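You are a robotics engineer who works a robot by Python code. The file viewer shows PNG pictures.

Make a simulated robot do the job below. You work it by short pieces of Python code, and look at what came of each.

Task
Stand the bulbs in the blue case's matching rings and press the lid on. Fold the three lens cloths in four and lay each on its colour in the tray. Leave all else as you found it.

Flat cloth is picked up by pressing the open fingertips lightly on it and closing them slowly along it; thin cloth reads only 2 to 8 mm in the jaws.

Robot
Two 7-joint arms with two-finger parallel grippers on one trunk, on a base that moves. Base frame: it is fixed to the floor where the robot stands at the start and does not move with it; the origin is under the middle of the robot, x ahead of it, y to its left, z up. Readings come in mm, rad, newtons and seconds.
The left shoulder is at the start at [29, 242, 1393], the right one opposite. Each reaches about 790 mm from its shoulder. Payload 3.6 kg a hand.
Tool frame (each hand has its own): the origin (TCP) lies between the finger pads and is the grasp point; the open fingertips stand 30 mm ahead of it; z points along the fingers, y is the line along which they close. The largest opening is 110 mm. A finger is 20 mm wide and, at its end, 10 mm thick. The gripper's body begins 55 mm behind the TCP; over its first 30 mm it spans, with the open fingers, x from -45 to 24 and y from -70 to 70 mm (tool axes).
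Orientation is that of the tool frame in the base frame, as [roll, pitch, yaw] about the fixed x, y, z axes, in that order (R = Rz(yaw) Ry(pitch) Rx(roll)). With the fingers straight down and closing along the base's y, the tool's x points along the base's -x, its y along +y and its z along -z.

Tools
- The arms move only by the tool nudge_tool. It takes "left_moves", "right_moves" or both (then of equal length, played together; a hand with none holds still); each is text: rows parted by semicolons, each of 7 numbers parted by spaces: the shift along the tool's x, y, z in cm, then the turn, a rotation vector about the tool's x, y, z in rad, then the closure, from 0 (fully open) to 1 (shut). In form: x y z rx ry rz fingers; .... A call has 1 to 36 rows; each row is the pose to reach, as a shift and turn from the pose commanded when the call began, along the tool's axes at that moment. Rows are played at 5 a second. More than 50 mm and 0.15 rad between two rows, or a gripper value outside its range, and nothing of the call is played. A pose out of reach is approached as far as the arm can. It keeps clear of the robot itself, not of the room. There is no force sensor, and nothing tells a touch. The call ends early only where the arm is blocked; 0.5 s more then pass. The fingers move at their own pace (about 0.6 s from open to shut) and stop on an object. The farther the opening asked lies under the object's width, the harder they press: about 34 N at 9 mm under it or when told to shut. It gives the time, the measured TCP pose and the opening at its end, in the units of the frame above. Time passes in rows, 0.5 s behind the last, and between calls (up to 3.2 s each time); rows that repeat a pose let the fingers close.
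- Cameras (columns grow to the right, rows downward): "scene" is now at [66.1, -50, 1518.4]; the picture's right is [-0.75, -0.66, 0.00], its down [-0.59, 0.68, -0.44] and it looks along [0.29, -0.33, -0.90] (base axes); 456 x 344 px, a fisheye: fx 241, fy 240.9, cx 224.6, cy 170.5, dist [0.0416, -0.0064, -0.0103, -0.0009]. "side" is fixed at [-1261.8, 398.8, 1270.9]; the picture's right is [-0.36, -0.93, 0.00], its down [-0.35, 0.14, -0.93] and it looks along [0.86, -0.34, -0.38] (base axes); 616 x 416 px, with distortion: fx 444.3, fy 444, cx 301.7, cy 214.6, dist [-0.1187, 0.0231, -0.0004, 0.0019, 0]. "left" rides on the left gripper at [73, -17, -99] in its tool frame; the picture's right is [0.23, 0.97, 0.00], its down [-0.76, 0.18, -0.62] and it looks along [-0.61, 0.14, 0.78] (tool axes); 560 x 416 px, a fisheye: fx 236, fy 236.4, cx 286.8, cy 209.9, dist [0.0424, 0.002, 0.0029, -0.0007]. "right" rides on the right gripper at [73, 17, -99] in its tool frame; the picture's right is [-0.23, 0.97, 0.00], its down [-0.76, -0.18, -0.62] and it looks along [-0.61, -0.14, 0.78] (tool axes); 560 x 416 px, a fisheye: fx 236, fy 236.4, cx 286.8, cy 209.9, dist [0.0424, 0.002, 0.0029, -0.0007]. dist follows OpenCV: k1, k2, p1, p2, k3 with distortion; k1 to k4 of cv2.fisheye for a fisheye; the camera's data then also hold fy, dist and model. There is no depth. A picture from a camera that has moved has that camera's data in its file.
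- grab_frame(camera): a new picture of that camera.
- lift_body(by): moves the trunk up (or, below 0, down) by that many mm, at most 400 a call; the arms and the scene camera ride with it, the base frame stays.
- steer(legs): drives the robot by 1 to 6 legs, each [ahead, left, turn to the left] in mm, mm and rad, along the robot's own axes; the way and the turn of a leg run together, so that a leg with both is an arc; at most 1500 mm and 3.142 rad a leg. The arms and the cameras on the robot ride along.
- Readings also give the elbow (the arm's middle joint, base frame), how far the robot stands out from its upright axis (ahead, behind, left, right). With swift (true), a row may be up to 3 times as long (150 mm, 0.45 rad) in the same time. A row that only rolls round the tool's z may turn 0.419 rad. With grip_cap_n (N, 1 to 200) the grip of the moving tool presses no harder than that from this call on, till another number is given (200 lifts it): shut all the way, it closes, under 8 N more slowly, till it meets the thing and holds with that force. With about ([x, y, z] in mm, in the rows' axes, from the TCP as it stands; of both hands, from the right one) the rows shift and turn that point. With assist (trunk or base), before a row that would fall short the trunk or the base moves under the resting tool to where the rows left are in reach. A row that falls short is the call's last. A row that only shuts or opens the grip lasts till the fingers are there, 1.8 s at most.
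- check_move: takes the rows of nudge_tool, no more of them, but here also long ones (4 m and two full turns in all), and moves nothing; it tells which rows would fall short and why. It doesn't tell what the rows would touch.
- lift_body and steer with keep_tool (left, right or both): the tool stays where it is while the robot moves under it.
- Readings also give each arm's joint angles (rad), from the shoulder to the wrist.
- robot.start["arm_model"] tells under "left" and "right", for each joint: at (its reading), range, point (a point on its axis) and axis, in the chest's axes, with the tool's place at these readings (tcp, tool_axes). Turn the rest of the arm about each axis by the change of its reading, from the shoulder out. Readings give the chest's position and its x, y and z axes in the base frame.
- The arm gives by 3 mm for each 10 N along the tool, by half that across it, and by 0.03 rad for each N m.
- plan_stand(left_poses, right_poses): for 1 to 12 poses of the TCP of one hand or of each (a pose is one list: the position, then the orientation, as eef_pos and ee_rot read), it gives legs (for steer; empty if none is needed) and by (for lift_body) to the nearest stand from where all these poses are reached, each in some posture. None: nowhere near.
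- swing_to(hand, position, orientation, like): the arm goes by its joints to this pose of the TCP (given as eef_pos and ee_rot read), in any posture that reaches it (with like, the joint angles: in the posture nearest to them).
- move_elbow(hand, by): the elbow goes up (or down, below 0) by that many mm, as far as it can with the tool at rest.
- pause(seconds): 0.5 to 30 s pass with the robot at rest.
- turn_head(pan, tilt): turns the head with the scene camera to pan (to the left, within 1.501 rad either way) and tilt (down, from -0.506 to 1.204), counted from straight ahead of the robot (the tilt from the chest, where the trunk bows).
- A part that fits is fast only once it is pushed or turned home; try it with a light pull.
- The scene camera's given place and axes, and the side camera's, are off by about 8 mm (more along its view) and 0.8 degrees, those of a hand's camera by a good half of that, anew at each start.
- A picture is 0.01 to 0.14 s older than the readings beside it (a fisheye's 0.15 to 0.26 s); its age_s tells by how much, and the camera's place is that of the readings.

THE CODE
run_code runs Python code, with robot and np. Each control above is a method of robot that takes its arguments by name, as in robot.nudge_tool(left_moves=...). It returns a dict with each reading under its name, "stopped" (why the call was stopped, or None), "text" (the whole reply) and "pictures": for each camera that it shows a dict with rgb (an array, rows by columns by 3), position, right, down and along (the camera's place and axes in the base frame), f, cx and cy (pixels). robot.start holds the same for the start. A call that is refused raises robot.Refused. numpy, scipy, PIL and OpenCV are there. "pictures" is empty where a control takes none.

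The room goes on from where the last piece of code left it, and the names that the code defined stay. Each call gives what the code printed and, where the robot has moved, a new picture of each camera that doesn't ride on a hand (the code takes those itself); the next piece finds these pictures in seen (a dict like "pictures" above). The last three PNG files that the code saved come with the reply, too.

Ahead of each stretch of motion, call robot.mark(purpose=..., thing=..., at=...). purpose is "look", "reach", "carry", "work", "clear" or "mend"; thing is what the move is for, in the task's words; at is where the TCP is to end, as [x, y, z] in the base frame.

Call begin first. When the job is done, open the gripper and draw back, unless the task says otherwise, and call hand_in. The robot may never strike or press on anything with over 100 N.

Request:
begin()

```text
The code runs in /workdir/runs/start0.
t: 0.0
left_eef_pos: [541.5, 87.1, 1072.7]
left_ee_rot: [-3.141, 0.0, -3.109]
left_grip_width: 110.0
left_joint angles: [0.904, -0.054, -0.52, 1.033, 1.229, -2.321, 1.375]
left_elbow: [282.5, 212.4, 1212.6]
right_eef_pos: [426.0, -248.8, 1024.5]
right_ee_rot: [3.141, 0.0, -3.11]
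right_grip_width: 110.1
right_joint angles: [0.37, -0.197, 0.208, 1.733, 1.684, 2.731, 1.674]
right_elbow: [159.9, -185.0, 1112.4]
trunk travel left (down, up): [-507.0, 256.0]
robot x, y, heading: [-4.6, -0.4, 0.001]
stands out: [594.0, 317.0, 301.0, 319.0]
chest position: [9.5, -0.7, 1393.6]
chest axes: [[0.9997, 0.0, -0.0261], [0.0, 1.0, 0.0], [0.0261, 0.0, 0.9997]]
head pan, tilt: [-0.853, 1.121]
at 0 s; pictures: scene, side
```

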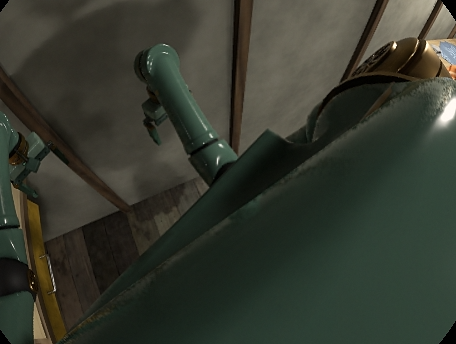

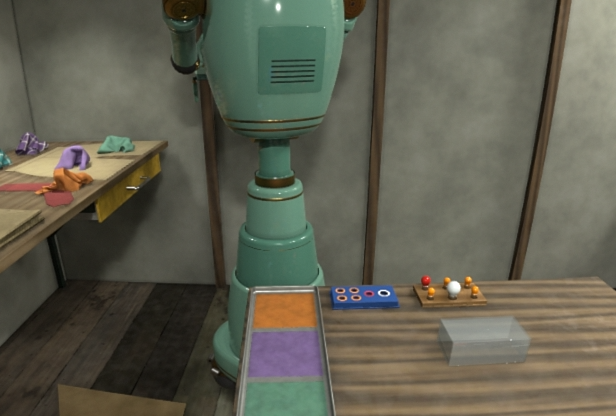

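```python
import json, os
from PIL import Image
s=robot.start
for k,v in s.items():
    if k not in('pictures',): print(k, v)
for k,p in s['pictures'].items():
    print(k,{a:b for a,b in p.items() if a!='rgb'})
Image.fromarray(s['pictures']['side']['rgb']).resize((1848,1248),Image.LANCZOS).save('side.png')
print(os.listdir('.'))
print([m for m in dir(robot) if not m.startswith('_')])
```

```text
stopped None
text t: 0.0
left_eef_pos: [541.5, 87.1, 1072.7]
left_ee_rot: [-3.141, 0.0, -3.109]
left_grip_width: 110.0
left_joint angles: [0.904, -0.054, -0.52, 1.033, 1.229, -2.321, 1.375]
left_elbow: [282.5, 212.4, 1212.6]
right_eef_pos: [426.0, -248.8, 1024.5]
right_ee_rot: [3.141, 0.0, -3.11]
right_grip_width: 110.1
right_joint angles: [0.37, -0.197, 0.208, 1.733, 1.684, 2.731, 1.674]
right_elbow: [159.9, -185.0, 1112.4]
trunk travel left (down, up): [-507.0, 256.0]
robot x, y, heading: [-4.6, -0.4, 0.001]
stands out: [594.0, 317.0, 301.0, 319.0]
chest position: [9.5, -0.7, 1393.6]
chest axes: [[0.9997, 0.0, -0.0261], [0.0, 1.0, 0.0], [0.0261, 0.0, 0.9997]]
head pan, tilt: [-0.853, 1.121]
t 0.0
left_eef_pos [541.5, 87.1, 1072.7]
left_ee_rot [-3.141, 0.0, -3.109]
left_grip_width 110.0
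left_joint angles [0.904, -0.054, -0.52, 1.033, 1.229, -2.321, 1.375]
left_elbow [282.5, 212.4, 1212.6]
right_eef_pos [426.0, -248.8, 1024.5]
right_ee_rot [3.141, 0.0, -3.11]
right_grip_width 110.1
right_joint angles [0.37, -0.197, 0.208, 1.733, 1.684, 2.731, 1.674]
right_elbow [159.9, -185.0, 1112.4]
trunk travel left (down, up) [-507.0, 256.0]
robot x, y, heading [-4.6, -0.4, 0.001]
stands out [594.0, 317.0, 301.0, 319.0]
chest position [9.5, -0.7, 1393.6]
chest axes [[0.9997, 0.0, -0.0261], [0.0, 1.0, 0.0], [0.0261, 0.0, 0.9997]]
head pan, tilt [-0.853, 1.121]
arm_model {'left': {'at': [0.90338, -0.05358, -0.51941, 1.03306, 1.22906, -2.32181, 1.37619], 'range': [[-1.15192, 2.96706], [-0.40143, 2.56563], [-2.56563, 2.56563], [0.03491, 2.51327], [-2.86234, 2.86234], [-2.86234, 2.86234], [-3.00197, 3.00197]], 'point': [[19.4, 173.7, 0.2], [19.4, 241.8, 0.2], [92.8, 236.7, -57.6], [279.2, 210.6, -172.1], [369.1, 174.9, -171.9], [534.6, 86.1, -116.3], [536.0, 86.1, -171.3]], 'axis': [[0.0, -1.0, 0.0], [0.6186, 0.0, 0.7857], [-0.7846, 0.0536, 0.6177], [-0.3436, -0.8669, -0.3612], [-0.8451, 0.4532, -0.2836], [-0.8566, -0.1945, 0.478], [-0.0261, -0.0001, 0.9997]], 'slides': [False, False, False, False, False, False, False], 'tcp': [539.5, 86.2, -306.3], 'tool_axes': [[-0.9992, -0.0319, -0.026], [-0.0319, 0.9995, -0.0008], [0.0261, 0.0001, -0.9997]]}, 'right': {'at': [0.37071, -0.1974, 0.20822, 1.73276, 1.68389, 2.73057, 1.67325], 'range': [[-1.15192, 2.96706], [-0.40143, 2.56563], [-2.56563, 2.56563], [0.03491, 2.51327], [-2.86234, 2.86234], [-2.86234, 2.86234], [-3.00197, 3.00197]], 'point': [[19.4, -173.6, 0.3], [19.4, -241.7, 0.3], [52.7, -223.3, -85.3], [157.3, -186.4, -275.6], [250.9, -203.1, -258.0], [418.8, -248.4, -167.9], [420.2, -248.4, -222.9]], 'axis': [[0.0, -1.0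, 0.0], [-0.9319, 0.0, -0.3626], [0.3556, 0.1961, -0.9138], [-0.1231, -0.9594, -0.2538], [0.857, -0.2317, 0.4602], [0.8712, 0.1163, -0.477], [0.0268, 0.0004, -0.9996]], 'slides': [False, False, False, False, False, False, False], 'tcp': [423.8, -248.4, -357.8], 'tool_axes': [[-0.9991, -0.0319, -0.0268], [-0.0319, 0.9995, -0.0004], [0.0268, 0.0004, -0.9996]]}}
scene {'position': array([  66.1,  -50. , 1518.4]), 'right': array([-7.534e-01, -6.575e-01,  3.000e-04]), 'down': array([-0.5922,  0.6783, -0.4351]), 'along': array([ 0.2859, -0.328 , -0.9004]), 'f': 241.0, 'cx': 224.6, 'cy': 170.5, 'fy': 240.9, 'dist': array([ 0.0416, -0.0064, -0.0103, -0.0009]), 'model': 'fisheye', 'age_s': 0.213}
right {'position': array([ 353. , -233.8, 1121.4]), 'right': array([1.955e-01, 9.807e-01, 1.000e-04]), 'down': array([ 0.7658, -0.1527,  0.6246]), 'along': array([ 0.6126, -0.122 , -0.781 ]), 'f': 236.0, 'cx': 286.8, 'cy': 209.9, 'fy': 236.4, 'dist': array([ 0.0424,  0.002 ,  0.0029, -0.0007]), 'model': 'fisheye', 'age_s': 0.187}
left {'position': array([ 468.3,   66.4, 1171.5]), 'right': array([-2.585e-01,  9.660e-01, -1.000e-04]), 'down': array([0.7562, 0.2024, 0.6222]), 'along': array([ 0.601 ,  0.1609, -0.7828]), 'f': 236.0, 'cx': 286.8, 'cy': 209.9, 'fy': 236.4, 'dist': array([ 0.0424,  0.002 ,  0.0029, -0.0007]), 'model': 'fisheye', 'age_s': 0.181}
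side {'position': array([-1261.8,   398.8,  1270.9]), 'right': array([-0.3632, -0.9317,  0.    ]), 'down': array([-0.3516,  0.137 , -0.9261]), 'along': array([ 0.8629, -0.3363, -0.3773]), 'f': 444.3, 'cx': 301.7, 'cy': 214.6, 'fy': 444.0, 'dist': array([-0.1187,  0.0231, -0.0004,  0.0019,  0.    ]), 'model': 'radial', 'age_s': 0.128}
['now.json', '.link', '.new', '.mark', '.shown', 'printed.txt', 'pics', 'side.png']
['Refused', 'start']
at 0 s; pictures: side.png
```

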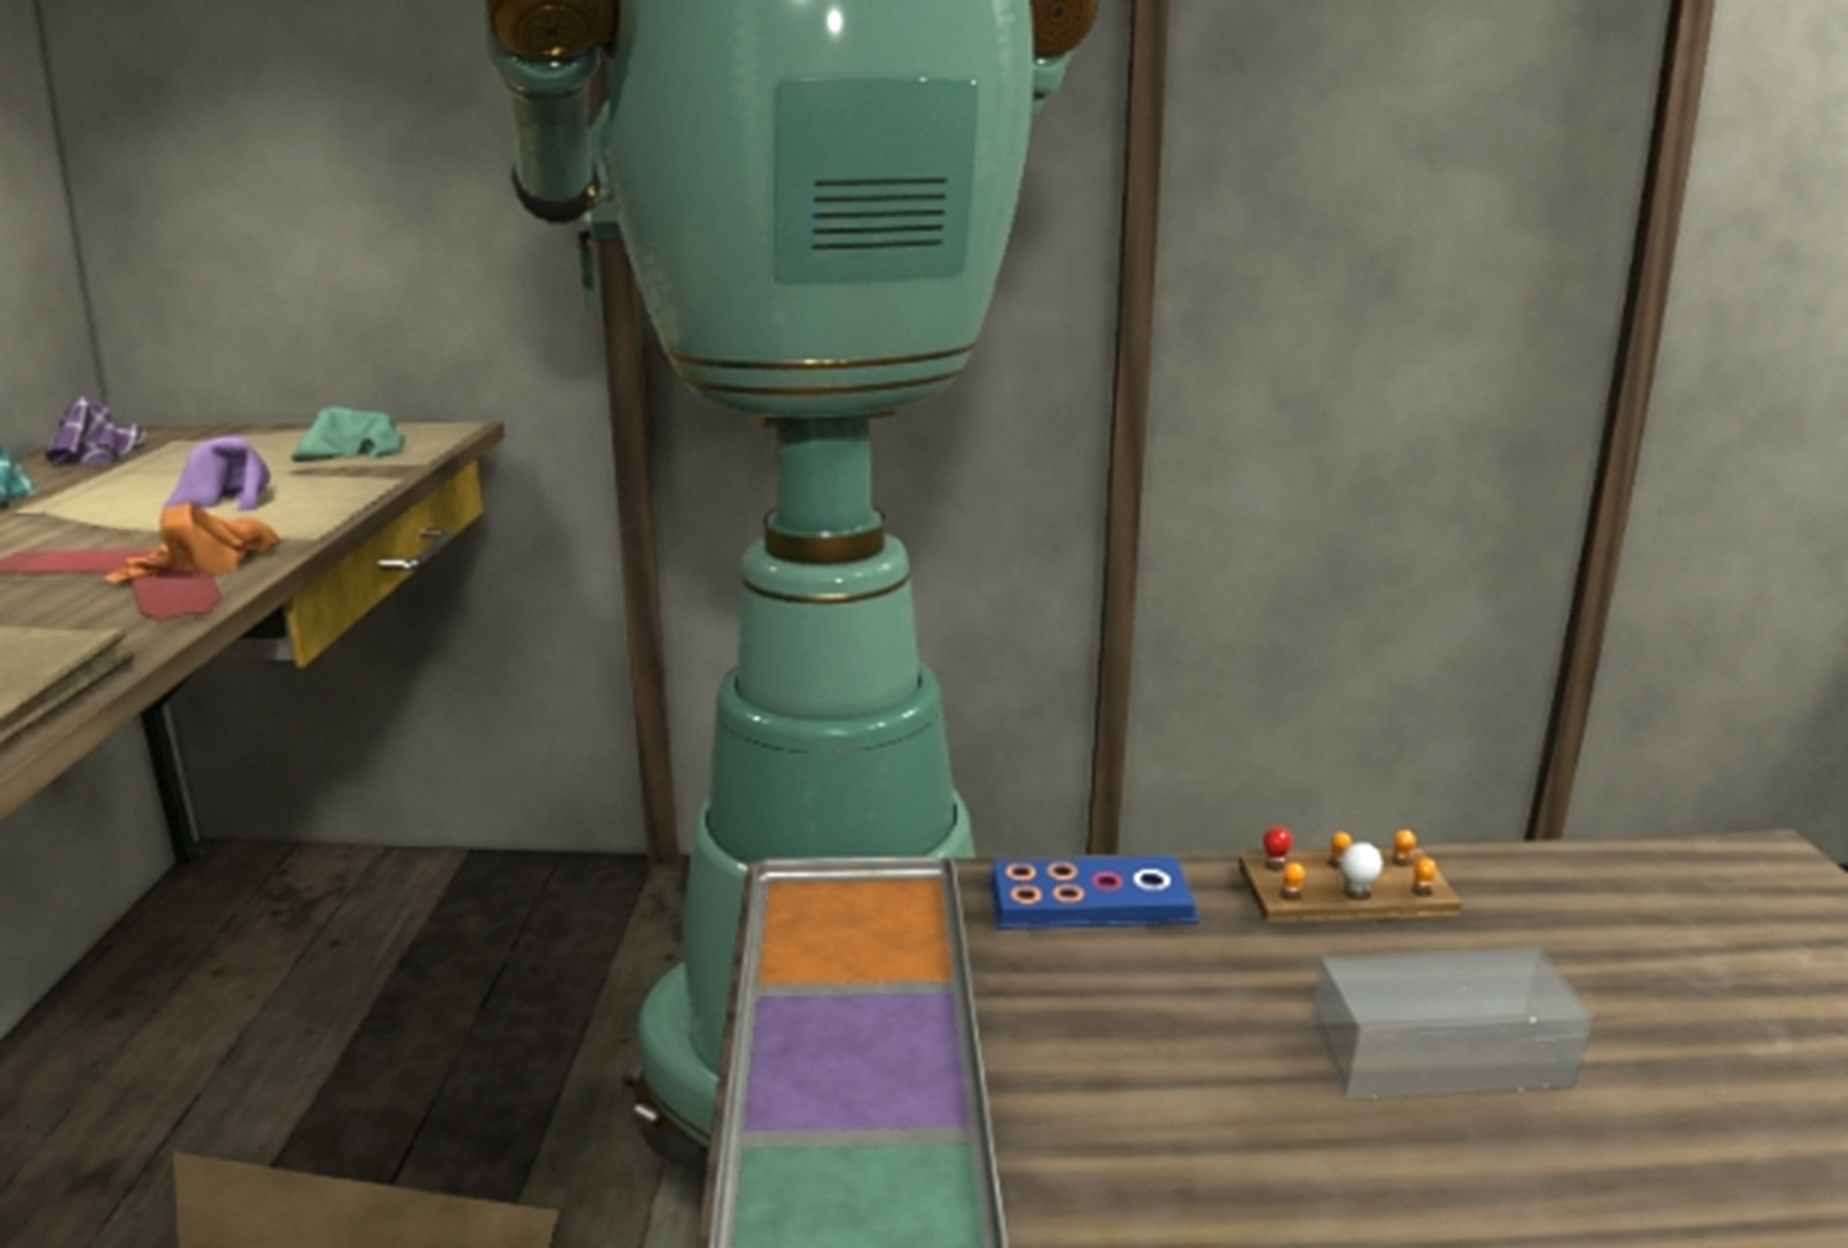

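```python
import cv2
from scipy.spatial.transform import Rotation as Rot
np.set_printoptions(precision=3,suppress=True,linewidth=150)
def K(p): return np.array([[p['f'],0,p['cx']],[0,p.get('fy',p['f']),p['cy']],[0,0,1.]])
def CR(p): return np.array([p['right'],p['down'],p['along']],float).T
def ray(p,uv):
    uv=np.asarray(uv,float).reshape(-1,1,2)
    if p['model']=='fisheye': n=cv2.fisheye.undistortPoints(uv,K(p),np.asarray(p['dist'],float))
    else: n=cv2.undistortPoints(uv,K(p),np.asarray(p['dist'],float))
    n=n.reshape(-1,2); d=np.c_[n,np.ones(len(n))]@CR(p).T
    return d/np.linalg.norm(d,axis=1,keepdims=True)
def onz(p,uv,z):
    d=ray(p,uv); o=np.asarray(p['position'],float); t=(z-o[2])/d[:,2]
    return o+d*t[:,None]
def proj(p,X):
    X=np.asarray(X,float).reshape(-1,3); c=(X-np.asarray(p['position']))@CR(p)
    if p['model']=='fisheye':
        r=np.hypot(c[:,0],c[:,1]); th=np.arctan2(r,c[:,2]); k=p['dist']
        td=th*(1+k[0]*th**2+k[1]*th**4+k[2]*th**6+k[3]*th**8); sc=td/np.maximum(r,1e-9)
        return np.c_[p['f']*c[:,0]*sc+p['cx'],p['fy']*c[:,1]*sc+p['cy']]
    u,_=cv2.projectPoints(c.reshape(-1,1,3),np.zeros(3),np.zeros(3),K(p),np.asarray(p['dist'],float)); return u.reshape(-1,2)
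def tri(obs):
    A=np.zeros((3,3));b=np.zeros(3)
    for p,uv in obs:
        d=ray(p,uv)[0];M=np.eye(3)-np.outer(d,d);A+=M;b+=M@np.asarray(p['position'])
    X=np.linalg.solve(A,b)
    return X,[float(np.linalg.norm(np.cross(X-np.asarray(p['position']),ray(p,uv)[0]))) for p,uv in obs]
def show(p,name,sc=3,box=None,gain=1.0,grid=0):
    im=p['rgb']
    x0=y0=0
    if box: x0,y0,x1,y1=box; im=im[y0:y1,x0:x1]
    im=np.clip(255*(im/255.)**(1/gain),0,255).astype(np.uint8)
    im=cv2.resize(im,None,fx=sc,fy=sc,interpolation=cv2.INTER_CUBIC)
    if grid:
        H,W=im.shape[:2]
        for u in range(-(-x0//grid)*grid,x0+int(W/sc),grid):
            X=int((u-x0+.5)*sc); cv2.line(im,(X,0),(X,8),(255,255,0),1); cv2.putText(im,str(u),(X+2,20),0,.4,(255,255,0),1)
        for v in range(-(-y0//grid)*grid,y0+int(H/sc),grid):
            Y=int((v-y0+.5)*sc); cv2.line(im,(0,Y),(8,Y),(255,255,0),1); cv2.putText(im,str(v),(10,Y+4),0,.4,(255,255,0),1)
    Image.fromarray(im).save(name)
def grab(c):
    r=robot.grab_frame(camera=c); return r['pictures'][c]
S0=s['pictures']
show(S0['left'],'l.png',2,gain=1.3);show(S0['right'],'r.png',2,gain=1.3);show(S0['scene'],'s.png',3,gain=1.3)
```

```text
at 0 s; pictures: l.png, r.png, s.png
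```

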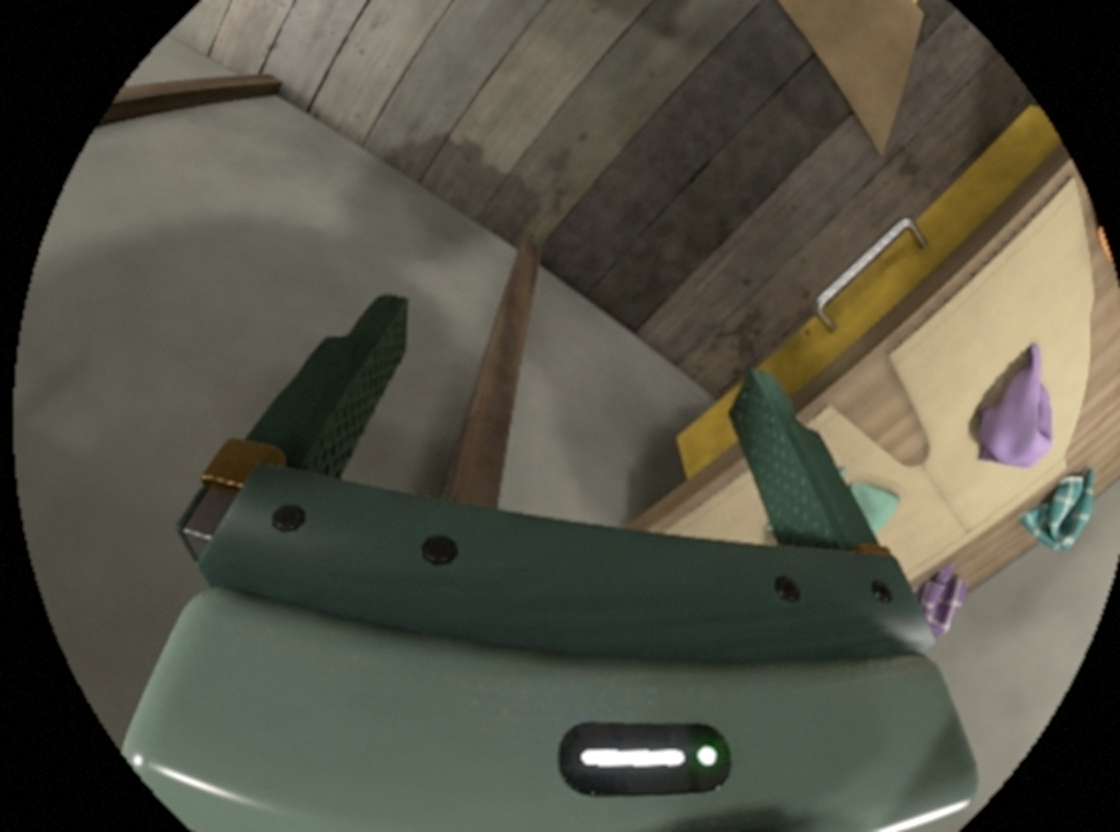

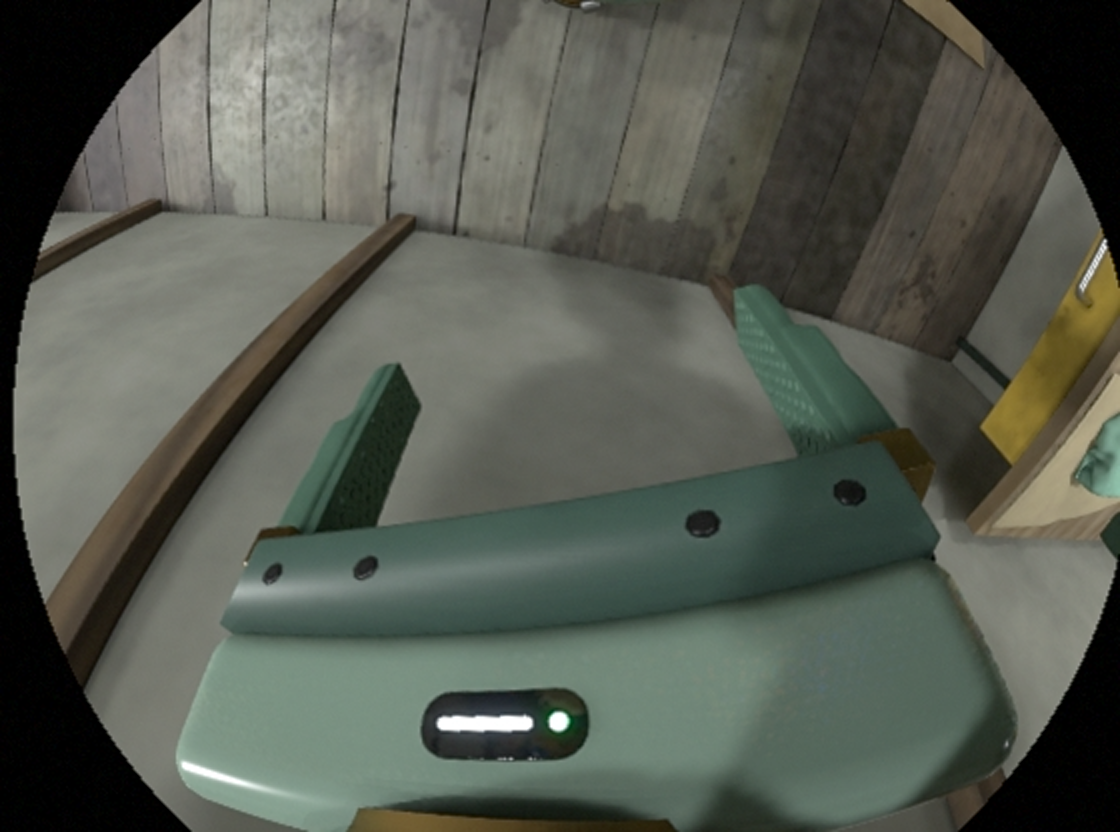

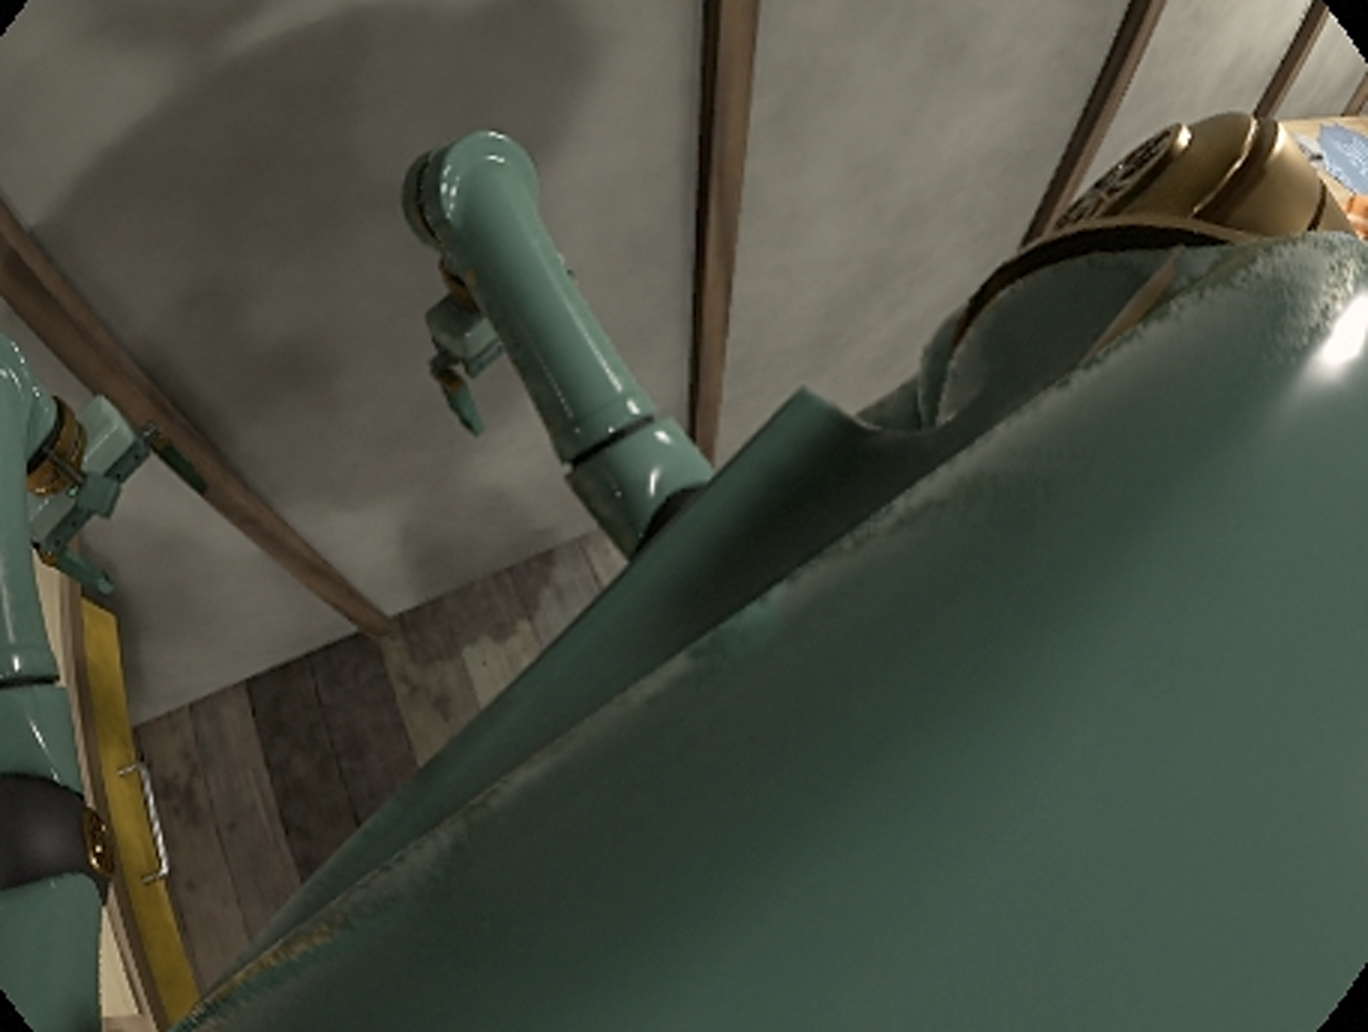

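```python
robot.mark(purpose="look",thing="lens cloths",at=[426,-249,1024])
r=robot.turn_head(pan=-1.5,tilt=0.45)
print(r['text']); print(r['pictures'].keys())
A1=grab('scene'); show(A1,'s.png',3,gain=1.2)
```

```text
t: 1.4
left_eef_pos: [541.5, 87.1, 1072.7]
left_ee_rot: [-3.141, 0.0, -3.109]
left_grip_width: 110.0
left_joint angles: [0.904, -0.054, -0.52, 1.033, 1.229, -2.321, 1.375]
left_elbow: [282.5, 212.4, 1212.6]
right_eef_pos: [425.9, -248.8, 1024.5]
right_ee_rot: [3.141, 0.0, -3.11]
right_grip_width: 110.1
right_joint angles: [0.37, -0.197, 0.208, 1.733, 1.684, 2.731, 1.674]
right_elbow: [159.9, -185.0, 1112.4]
trunk travel left (down, up): [-507.0, 256.0]
robot x, y, heading: [-4.6, -0.4, 0.001]
stands out: [594.0, 317.0, 301.0, 319.0]
chest position: [9.5, -0.7, 1393.6]
chest axes: [[0.9997, 0.0, -0.0261], [0.0, 1.0, 0.0], [0.0261, 0.0, 0.9997]]
head pan, tilt: [-1.497, 0.452]
dict_keys([])
at 1 s; pictures: scene, side, s.png
```

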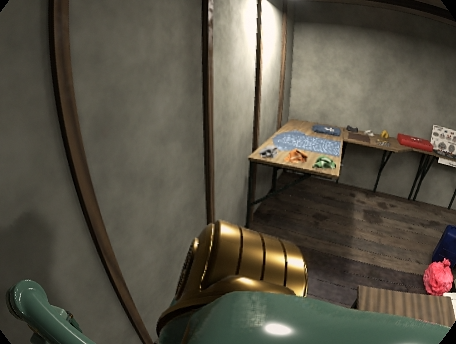

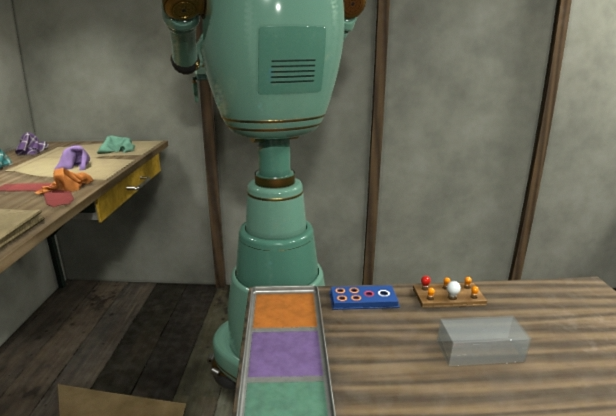

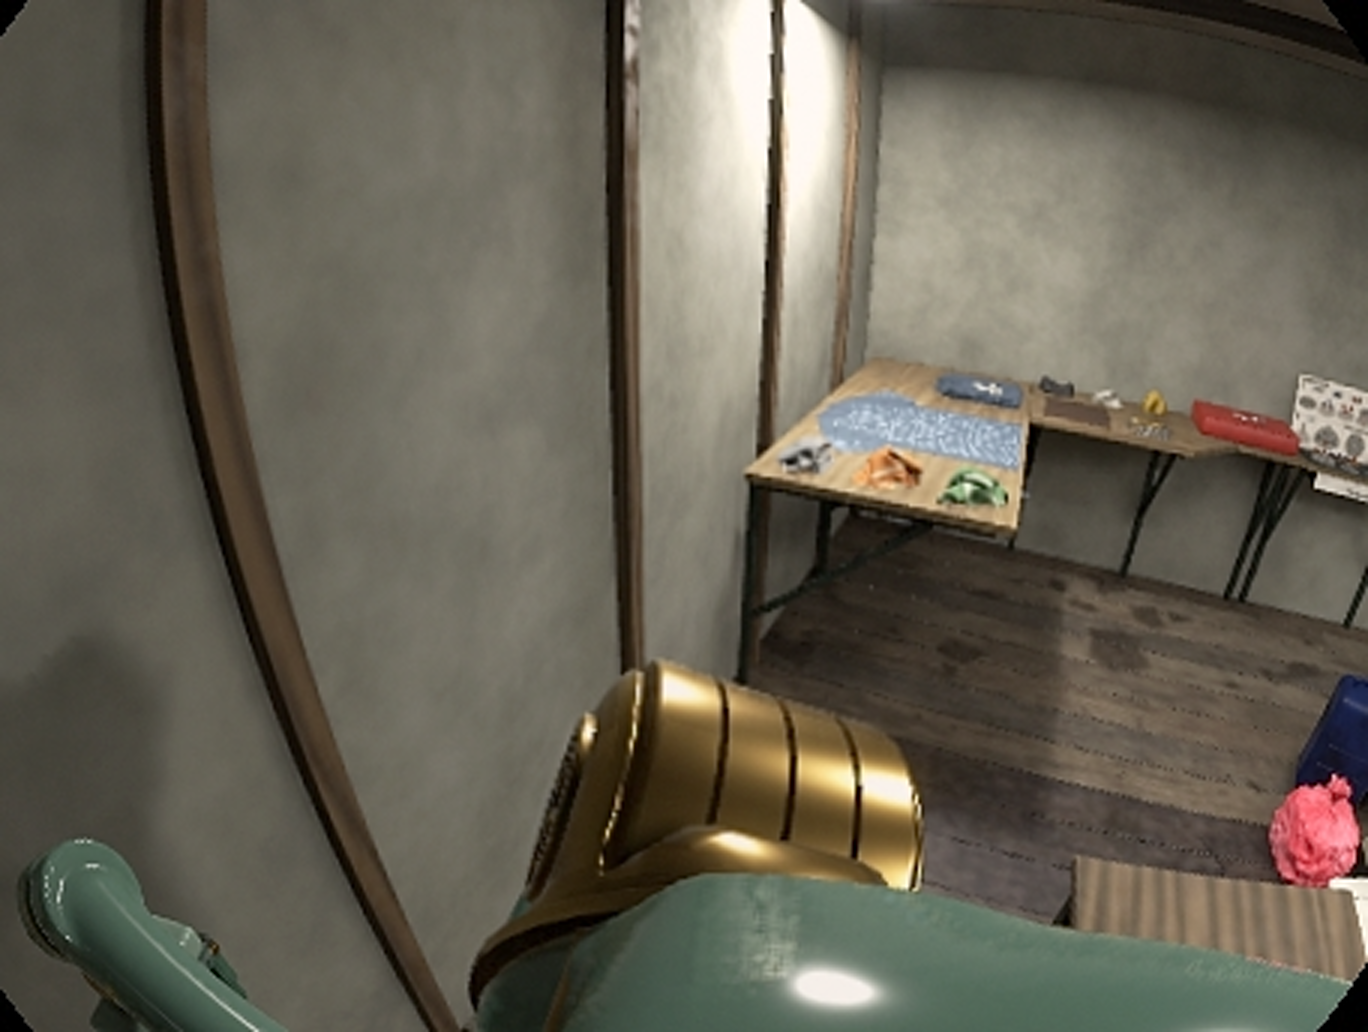

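```python
r=robot.turn_head(pan=1.5,tilt=0.6)
A2=grab('scene'); show(A2,'s.png',3,gain=1.2)
```

```text
at 4 s; pictures: scene, side, s.png
```

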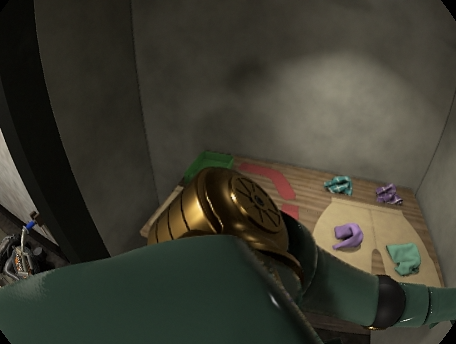

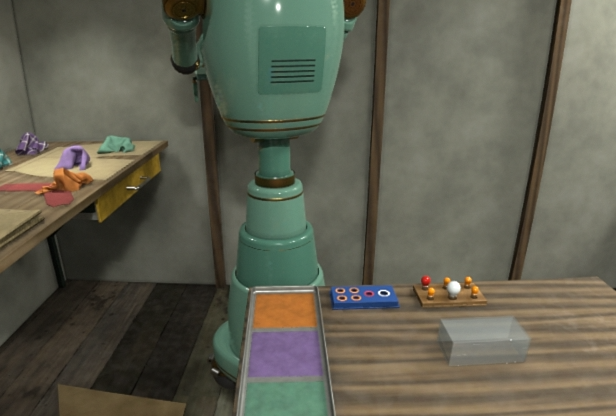

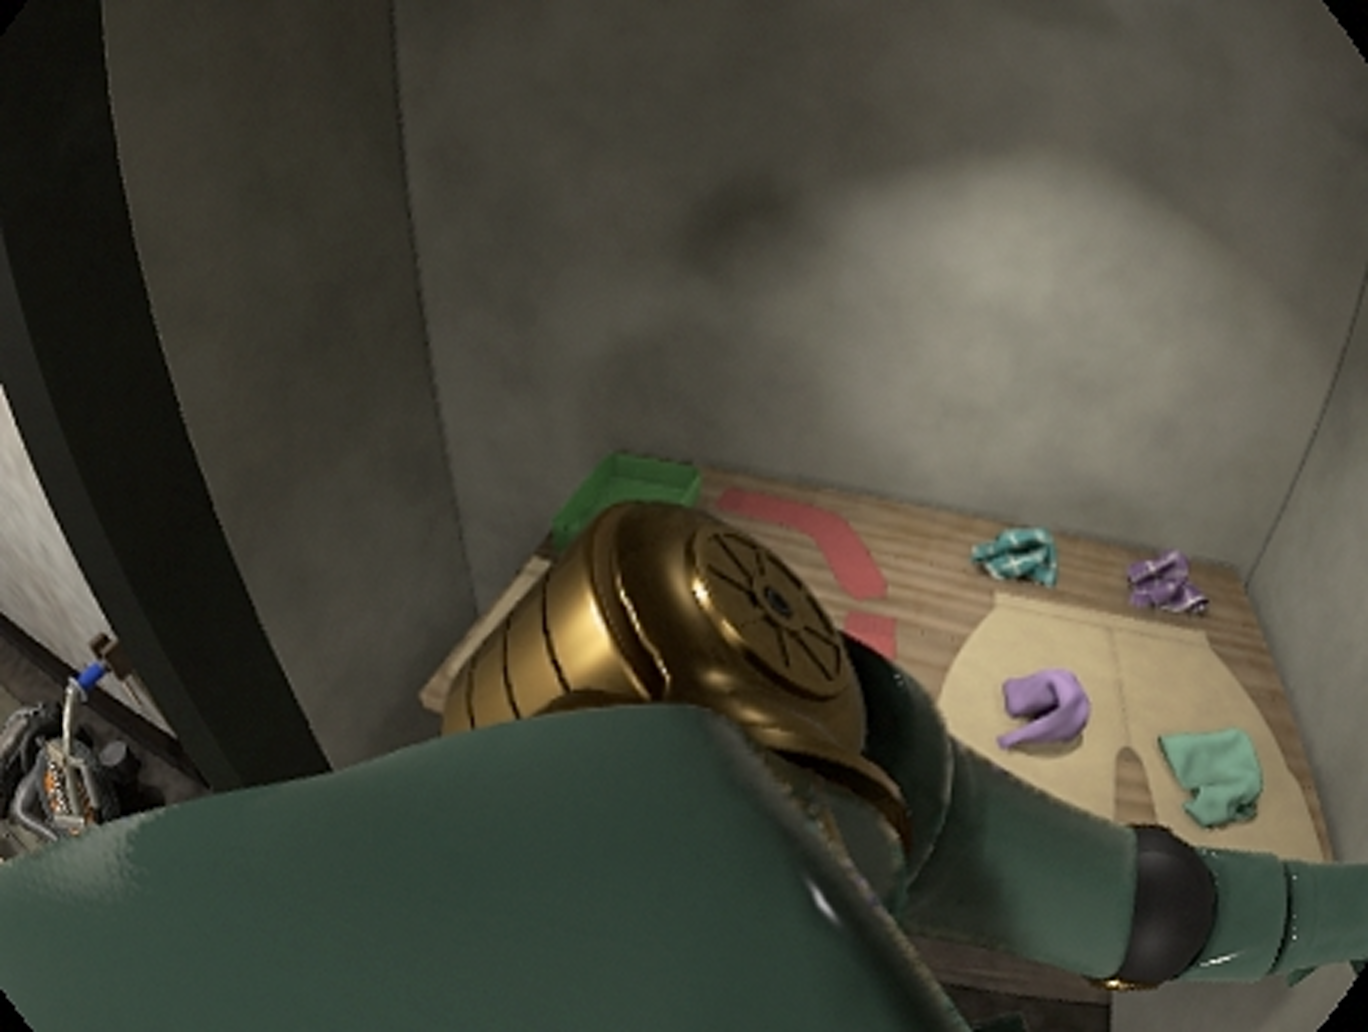

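```python
SD=S0['side']
def u3(x,y,sc=3): return ((x+.5)/sc-.5,(y+.5)/sc-.5)
print('table corner',tri([(A1,u3(1075,857)),(SD,u3(1795,830))]))
print('purple',tri([(A2,u3(1050,700)),(SD,u3(222,470)),(S0['left'],u3(1015,425,2))]))
print('green',tri([(A2,u3(1215,770)),(SD,u3(350,432))]))
print('plaid',tri([(A2,u3(1165,582)),(SD,u3(95,432))]))
for z in (700,750,800):
    print(z,onz(SD,[u3(1795,830),u3(748,862),u3(955,858),u3(708,1245),u3(1095,900),u3(1350,895),u3(1460,1085)],z))
print('floor',onz(SD,[u3(185,862),u3(660,862),u3(1545,840),u3(175,1155),u3(557,1210)],0))
print('bench',onz(SD,[u3(503,425),u3(0,790),u3(210,545)],850))
print('wall',onz(S0['right'],[u3(160,205,2),u3(412,222,2),u3(720,280,2),u3(955,358,2)],0))
```

```text
table corner (array([-577.767, -792.767,  638.463]), [2.371682573528568, 2.3716825735286986])
purple (array([583.244, 638.441, 851.336]), [4.793972579342395, 3.2018339660704758, 2.8196737789415858])
green (array([785.053, 476.771, 842.484]), [1.1072193569857494, 1.107219356985898])
plaid (array([941.458, 854.324, 848.85 ]), [1.2838828611514788, 1.2838828611514816])
700 [[-643.566 -680.922  700.   ]
 [-346.257  180.164  700.   ]
 [-401.038   20.517  700.   ]
 [-727.071  306.875  700.   ]
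 [-498.395  -55.818  700.   ]
 [-568.614 -245.331  700.   ]
 [-778.653 -168.278  700.   ]]
750 [[-697.711 -586.359  750.   ]
 [-426.441  199.313  750.   ]
 [-476.424   53.648  750.   ]
 [-773.903  314.926  750.   ]
 [-565.255  -16.002  750.   ]
 [-629.324 -188.917  750.   ]
 [-820.967 -118.612  750.   ]]
800 [[-751.857 -491.796  800.   ]
 [-506.626  218.461  800.   ]
 [-551.811   86.778  800.   ]
 [-820.735  322.977  800.   ]
 [-632.114   23.814  800.   ]
 [-690.034 -132.504  800.   ]
 [-863.282  -68.947  800.   ]]
floor [[ 1133.729   905.212     0.   ]
 [  832.681    62.24      0.   ]
 [  288.949 -1505.324     0.   ]
 [  309.559   840.624    -0.   ]
 [   48.371   360.01      0.   ]]
bench [[ 696.085  260.679  850.   ]
 [-319.934  706.457  850.   ]
 [ 236.007  616.663  850.   ]]
wall [[  237.333 -1408.273     0.   ]
 [  550.034  -675.445     0.   ]
 [  853.884    48.884     0.   ]
 [ 1220.518   896.028     0.   ]]
at 4 s; pictures: none, as the robot has not moved
```

```python
print('bench',onz(A2,[u3(422,695),u3(545,545),u3(1243,570),u3(700,465),u3(1335,850)],810))
print('bench corner',tri([(SD,u3(503,425)),(S0['right'],u3(970,522,2)),(S0['left'],u3(628,525,2))]))
for uv in [(0,200),(100,0),(215,785),(325,760),(390,0),(478,615)]:
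    d=ray(A2,u3(*uv))[0]; print(uv,np.degrees(np.arctan2(d[1],d[0])),np.degrees(np.arcsin(d[2])))
print(A2['position'])
print(onz(SD,[u3(1795,830),u3(748,862),u3(955,858),u3(708,1245),u3(1095,900),u3(1350,895),u3(1460,1085)],640))
print('base',onz(SD,[u3(640,1030),u3(650,1140)],100))
```

```text
bench [[-276.676  764.914  810.   ]
 [-123.538 1106.26   810.   ]
 [1221.073  904.825  810.   ]
 [ 172.785 1356.239  810.   ]
 [ 954.112  304.959  810.   ]]
bench corner (array([900.801, 246.131, 801.263]), [4.6225900832134075, 6.180086593383105, 6.101041421109779])
(0, 200) 135.79782332789654 -0.6115717706087974
(100, 0) 126.78901216424322 10.84245615555499
(215, 785) 139.15987772608494 -44.591888660965985
(325, 760) 127.48959480081287 -47.270871937287154
(390, 0) 106.24029895113013 6.781988407388849
(478, 615) 106.51240614338576 -40.8526325528972
[  29.7   96.7 1561.8]
[[-578.591 -794.398  640.   ]
 [-250.036  157.186  640.   ]
 [-310.574  -19.239  640.   ]
 [-670.873  297.214  640.   ]
 [-418.163 -103.597  640.   ]
 [-495.762 -313.027  640.   ]
 [-727.875 -227.876  640.   ]]
base [[240.604 206.21  100.   ]
 [ 23.513 236.944 100.   ]]
at 4 s; pictures: none, as the robot has not moved
```

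```python
ST=dict(s)
def upd(r,pr=True):
    for k,v in r.items():
        if k not in('pictures',): ST[k]=v
    if pr: print('t',r['t'],'stop',r['stopped'],'L',r['left_eef_pos'],r['left_ee_rot'],r['left_grip_width'],'R',r['right_eef_pos'],r['right_ee_rot'],r['right_grip_width'],'base',r['robot x, y, heading'])
    return r
def leg(frm,to):
    th=(to[2]-frm[2]+np.pi)%(2*np.pi)-np.pi
    c,s_=np.cos(frm[2]),np.sin(frm[2]); d=np.array([[c,s_],[-s_,c]])@(np.array(to[:2])-np.array(frm[:2]))
    V=np.eye(2) if abs(th)<1e-6 else np.array([[np.sin(th),-(1-np.cos(th))],[1-np.cos(th),np.sin(th)]])/th
    a=np.linalg.solve(V,d); return [float(a[0]),float(a[1]),float(th)]
HT=2.815
U=np.array([np.cos(HT),np.sin(HT),0]);V_=np.array([-np.sin(HT),np.cos(HT),0])
tgt=-60*U+330*V_
legs=[leg([-4.6,-.4,0],[-4.6,-.4,1.3]),leg([-4.6,-.4,1.3],[tgt[0],tgt[1],HT])]
print(legs)
robot.mark(purpose="reach",thing="bulbs",at=[-590,-240,1070])
upd(robot.turn_head(pan=0,tilt=0.85))
r=upd(robot.steer(legs=legs)); print(r['text'])
B1=grab('scene'); show(B1,'s.png',3,gain=1.2)
```

```text
[[0.0, 0.0, 1.2999999999999998], [-300.0165498341467, 214.1881634835137, 1.5149999999999997]]
t 6.5 stop None L [541.5, 87.1, 1072.7] [-3.141, 0.0, -3.109] 110.0 R [426.0, -248.8, 1024.5] [3.141, 0.0, -3.11] 110.1 base [-4.6, -0.4, 0.001]
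t 14.6 stop None L [-592.0, -255.3, 1073.0] [-3.14, -0.002, -0.272] 110.0 R [-379.1, 30.1, 1024.0] [3.141, 0.0, -0.275] 110.1 base [-51.1, -336.8, 2.839]
t: 14.6
left_eef_pos: [-592.0, -255.3, 1073.0]
left_ee_rot: [-3.14, -0.002, -0.272]
left_grip_width: 110.0
left_joint angles: [0.902, -0.052, -0.518, 1.033, 1.23, -2.323, 1.377]
left_elbow: [-386.0, -450.2, 1213.6]
right_eef_pos: [-379.1, 30.1, 1024.0]
right_ee_rot: [3.141, 0.0, -0.275]
right_grip_width: 110.1
right_joint angles: [0.356, -0.103, 0.117, 1.733, 1.747, 2.805, 1.717]
right_elbow: [-135.8, -84.0, 1107.9]
trunk travel left (down, up): [-507.0, 256.0]
robot x, y, heading: [-51.1, -336.8, 2.839]
stands out: [594.0, 312.0, 301.0, 319.0]
chest position: [-58.7, -332.2, 1393.8]
chest axes: [[-0.9534, 0.3007, -0.0263], [-0.3008, -0.9537, 0.0001], [-0.0251, 0.008, 0.9997]]
head pan, tilt: [0.002, 0.852]
cut short: leg 2
at 15 s; pictures: scene, side, s.png
```

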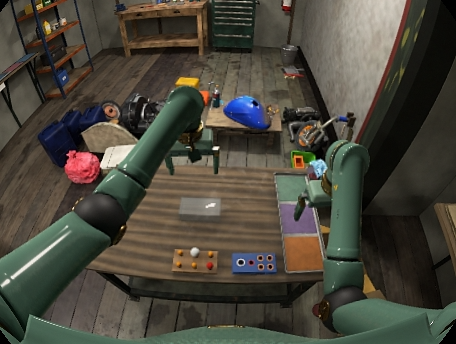

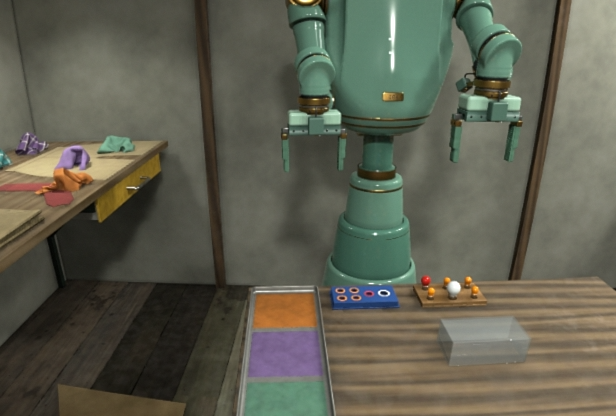

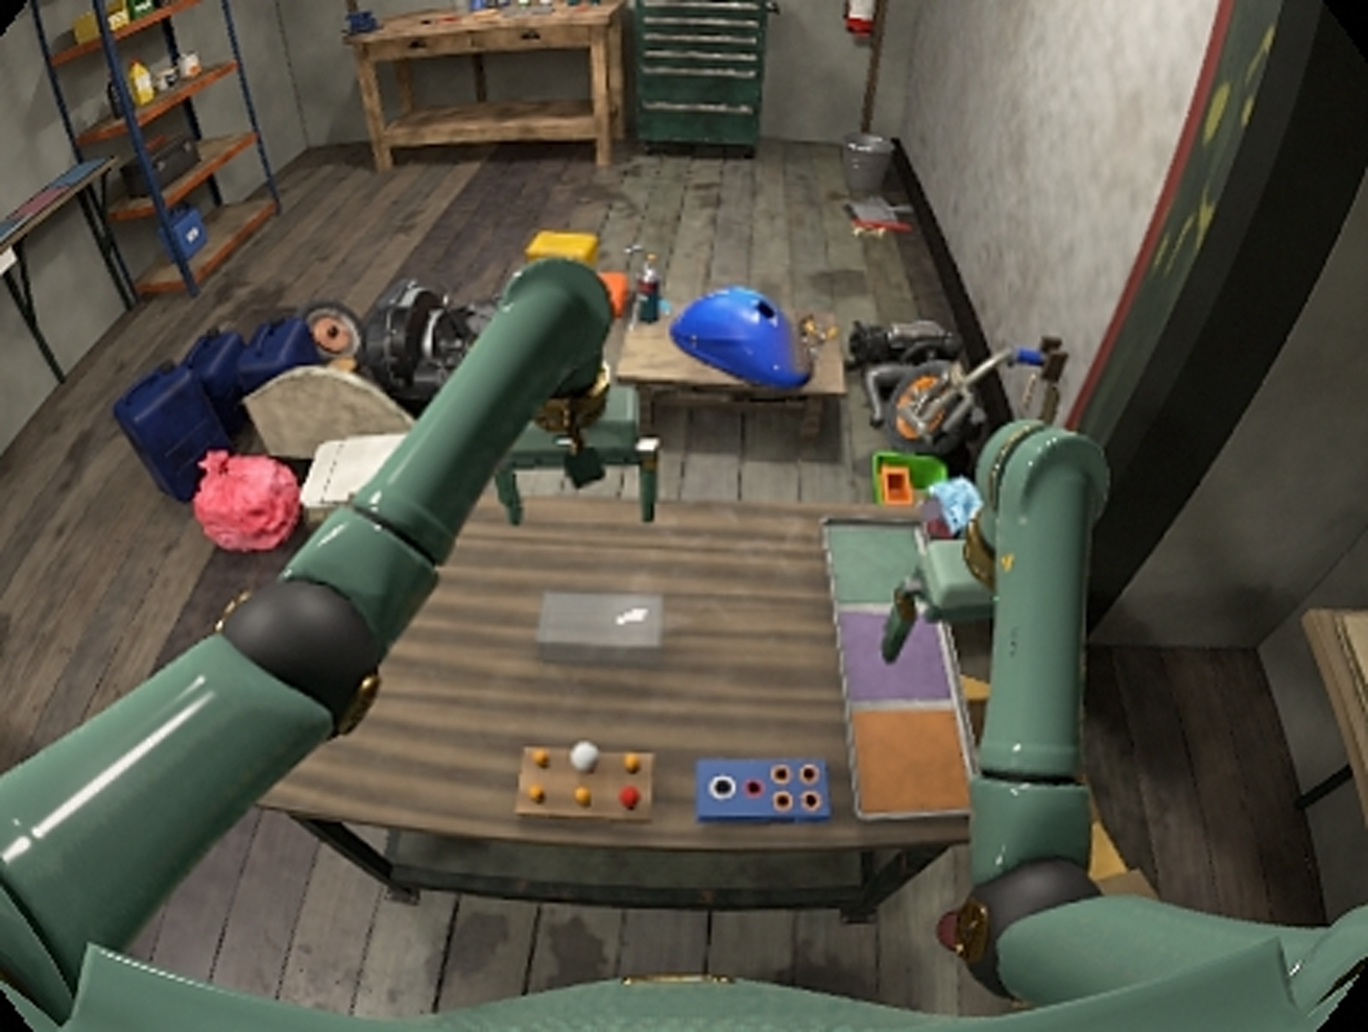

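```python
BL=grab('left');BR=grab('right');BS=grab('side')
show(BL,'l.png',2,gain=1.2);show(BR,'r.png',2,gain=1.2)
show(BS,'sd.png',7,box=(320,260,540,375),grid=10)
```

```text
at 15 s; pictures: l.png, r.png, sd.png
```

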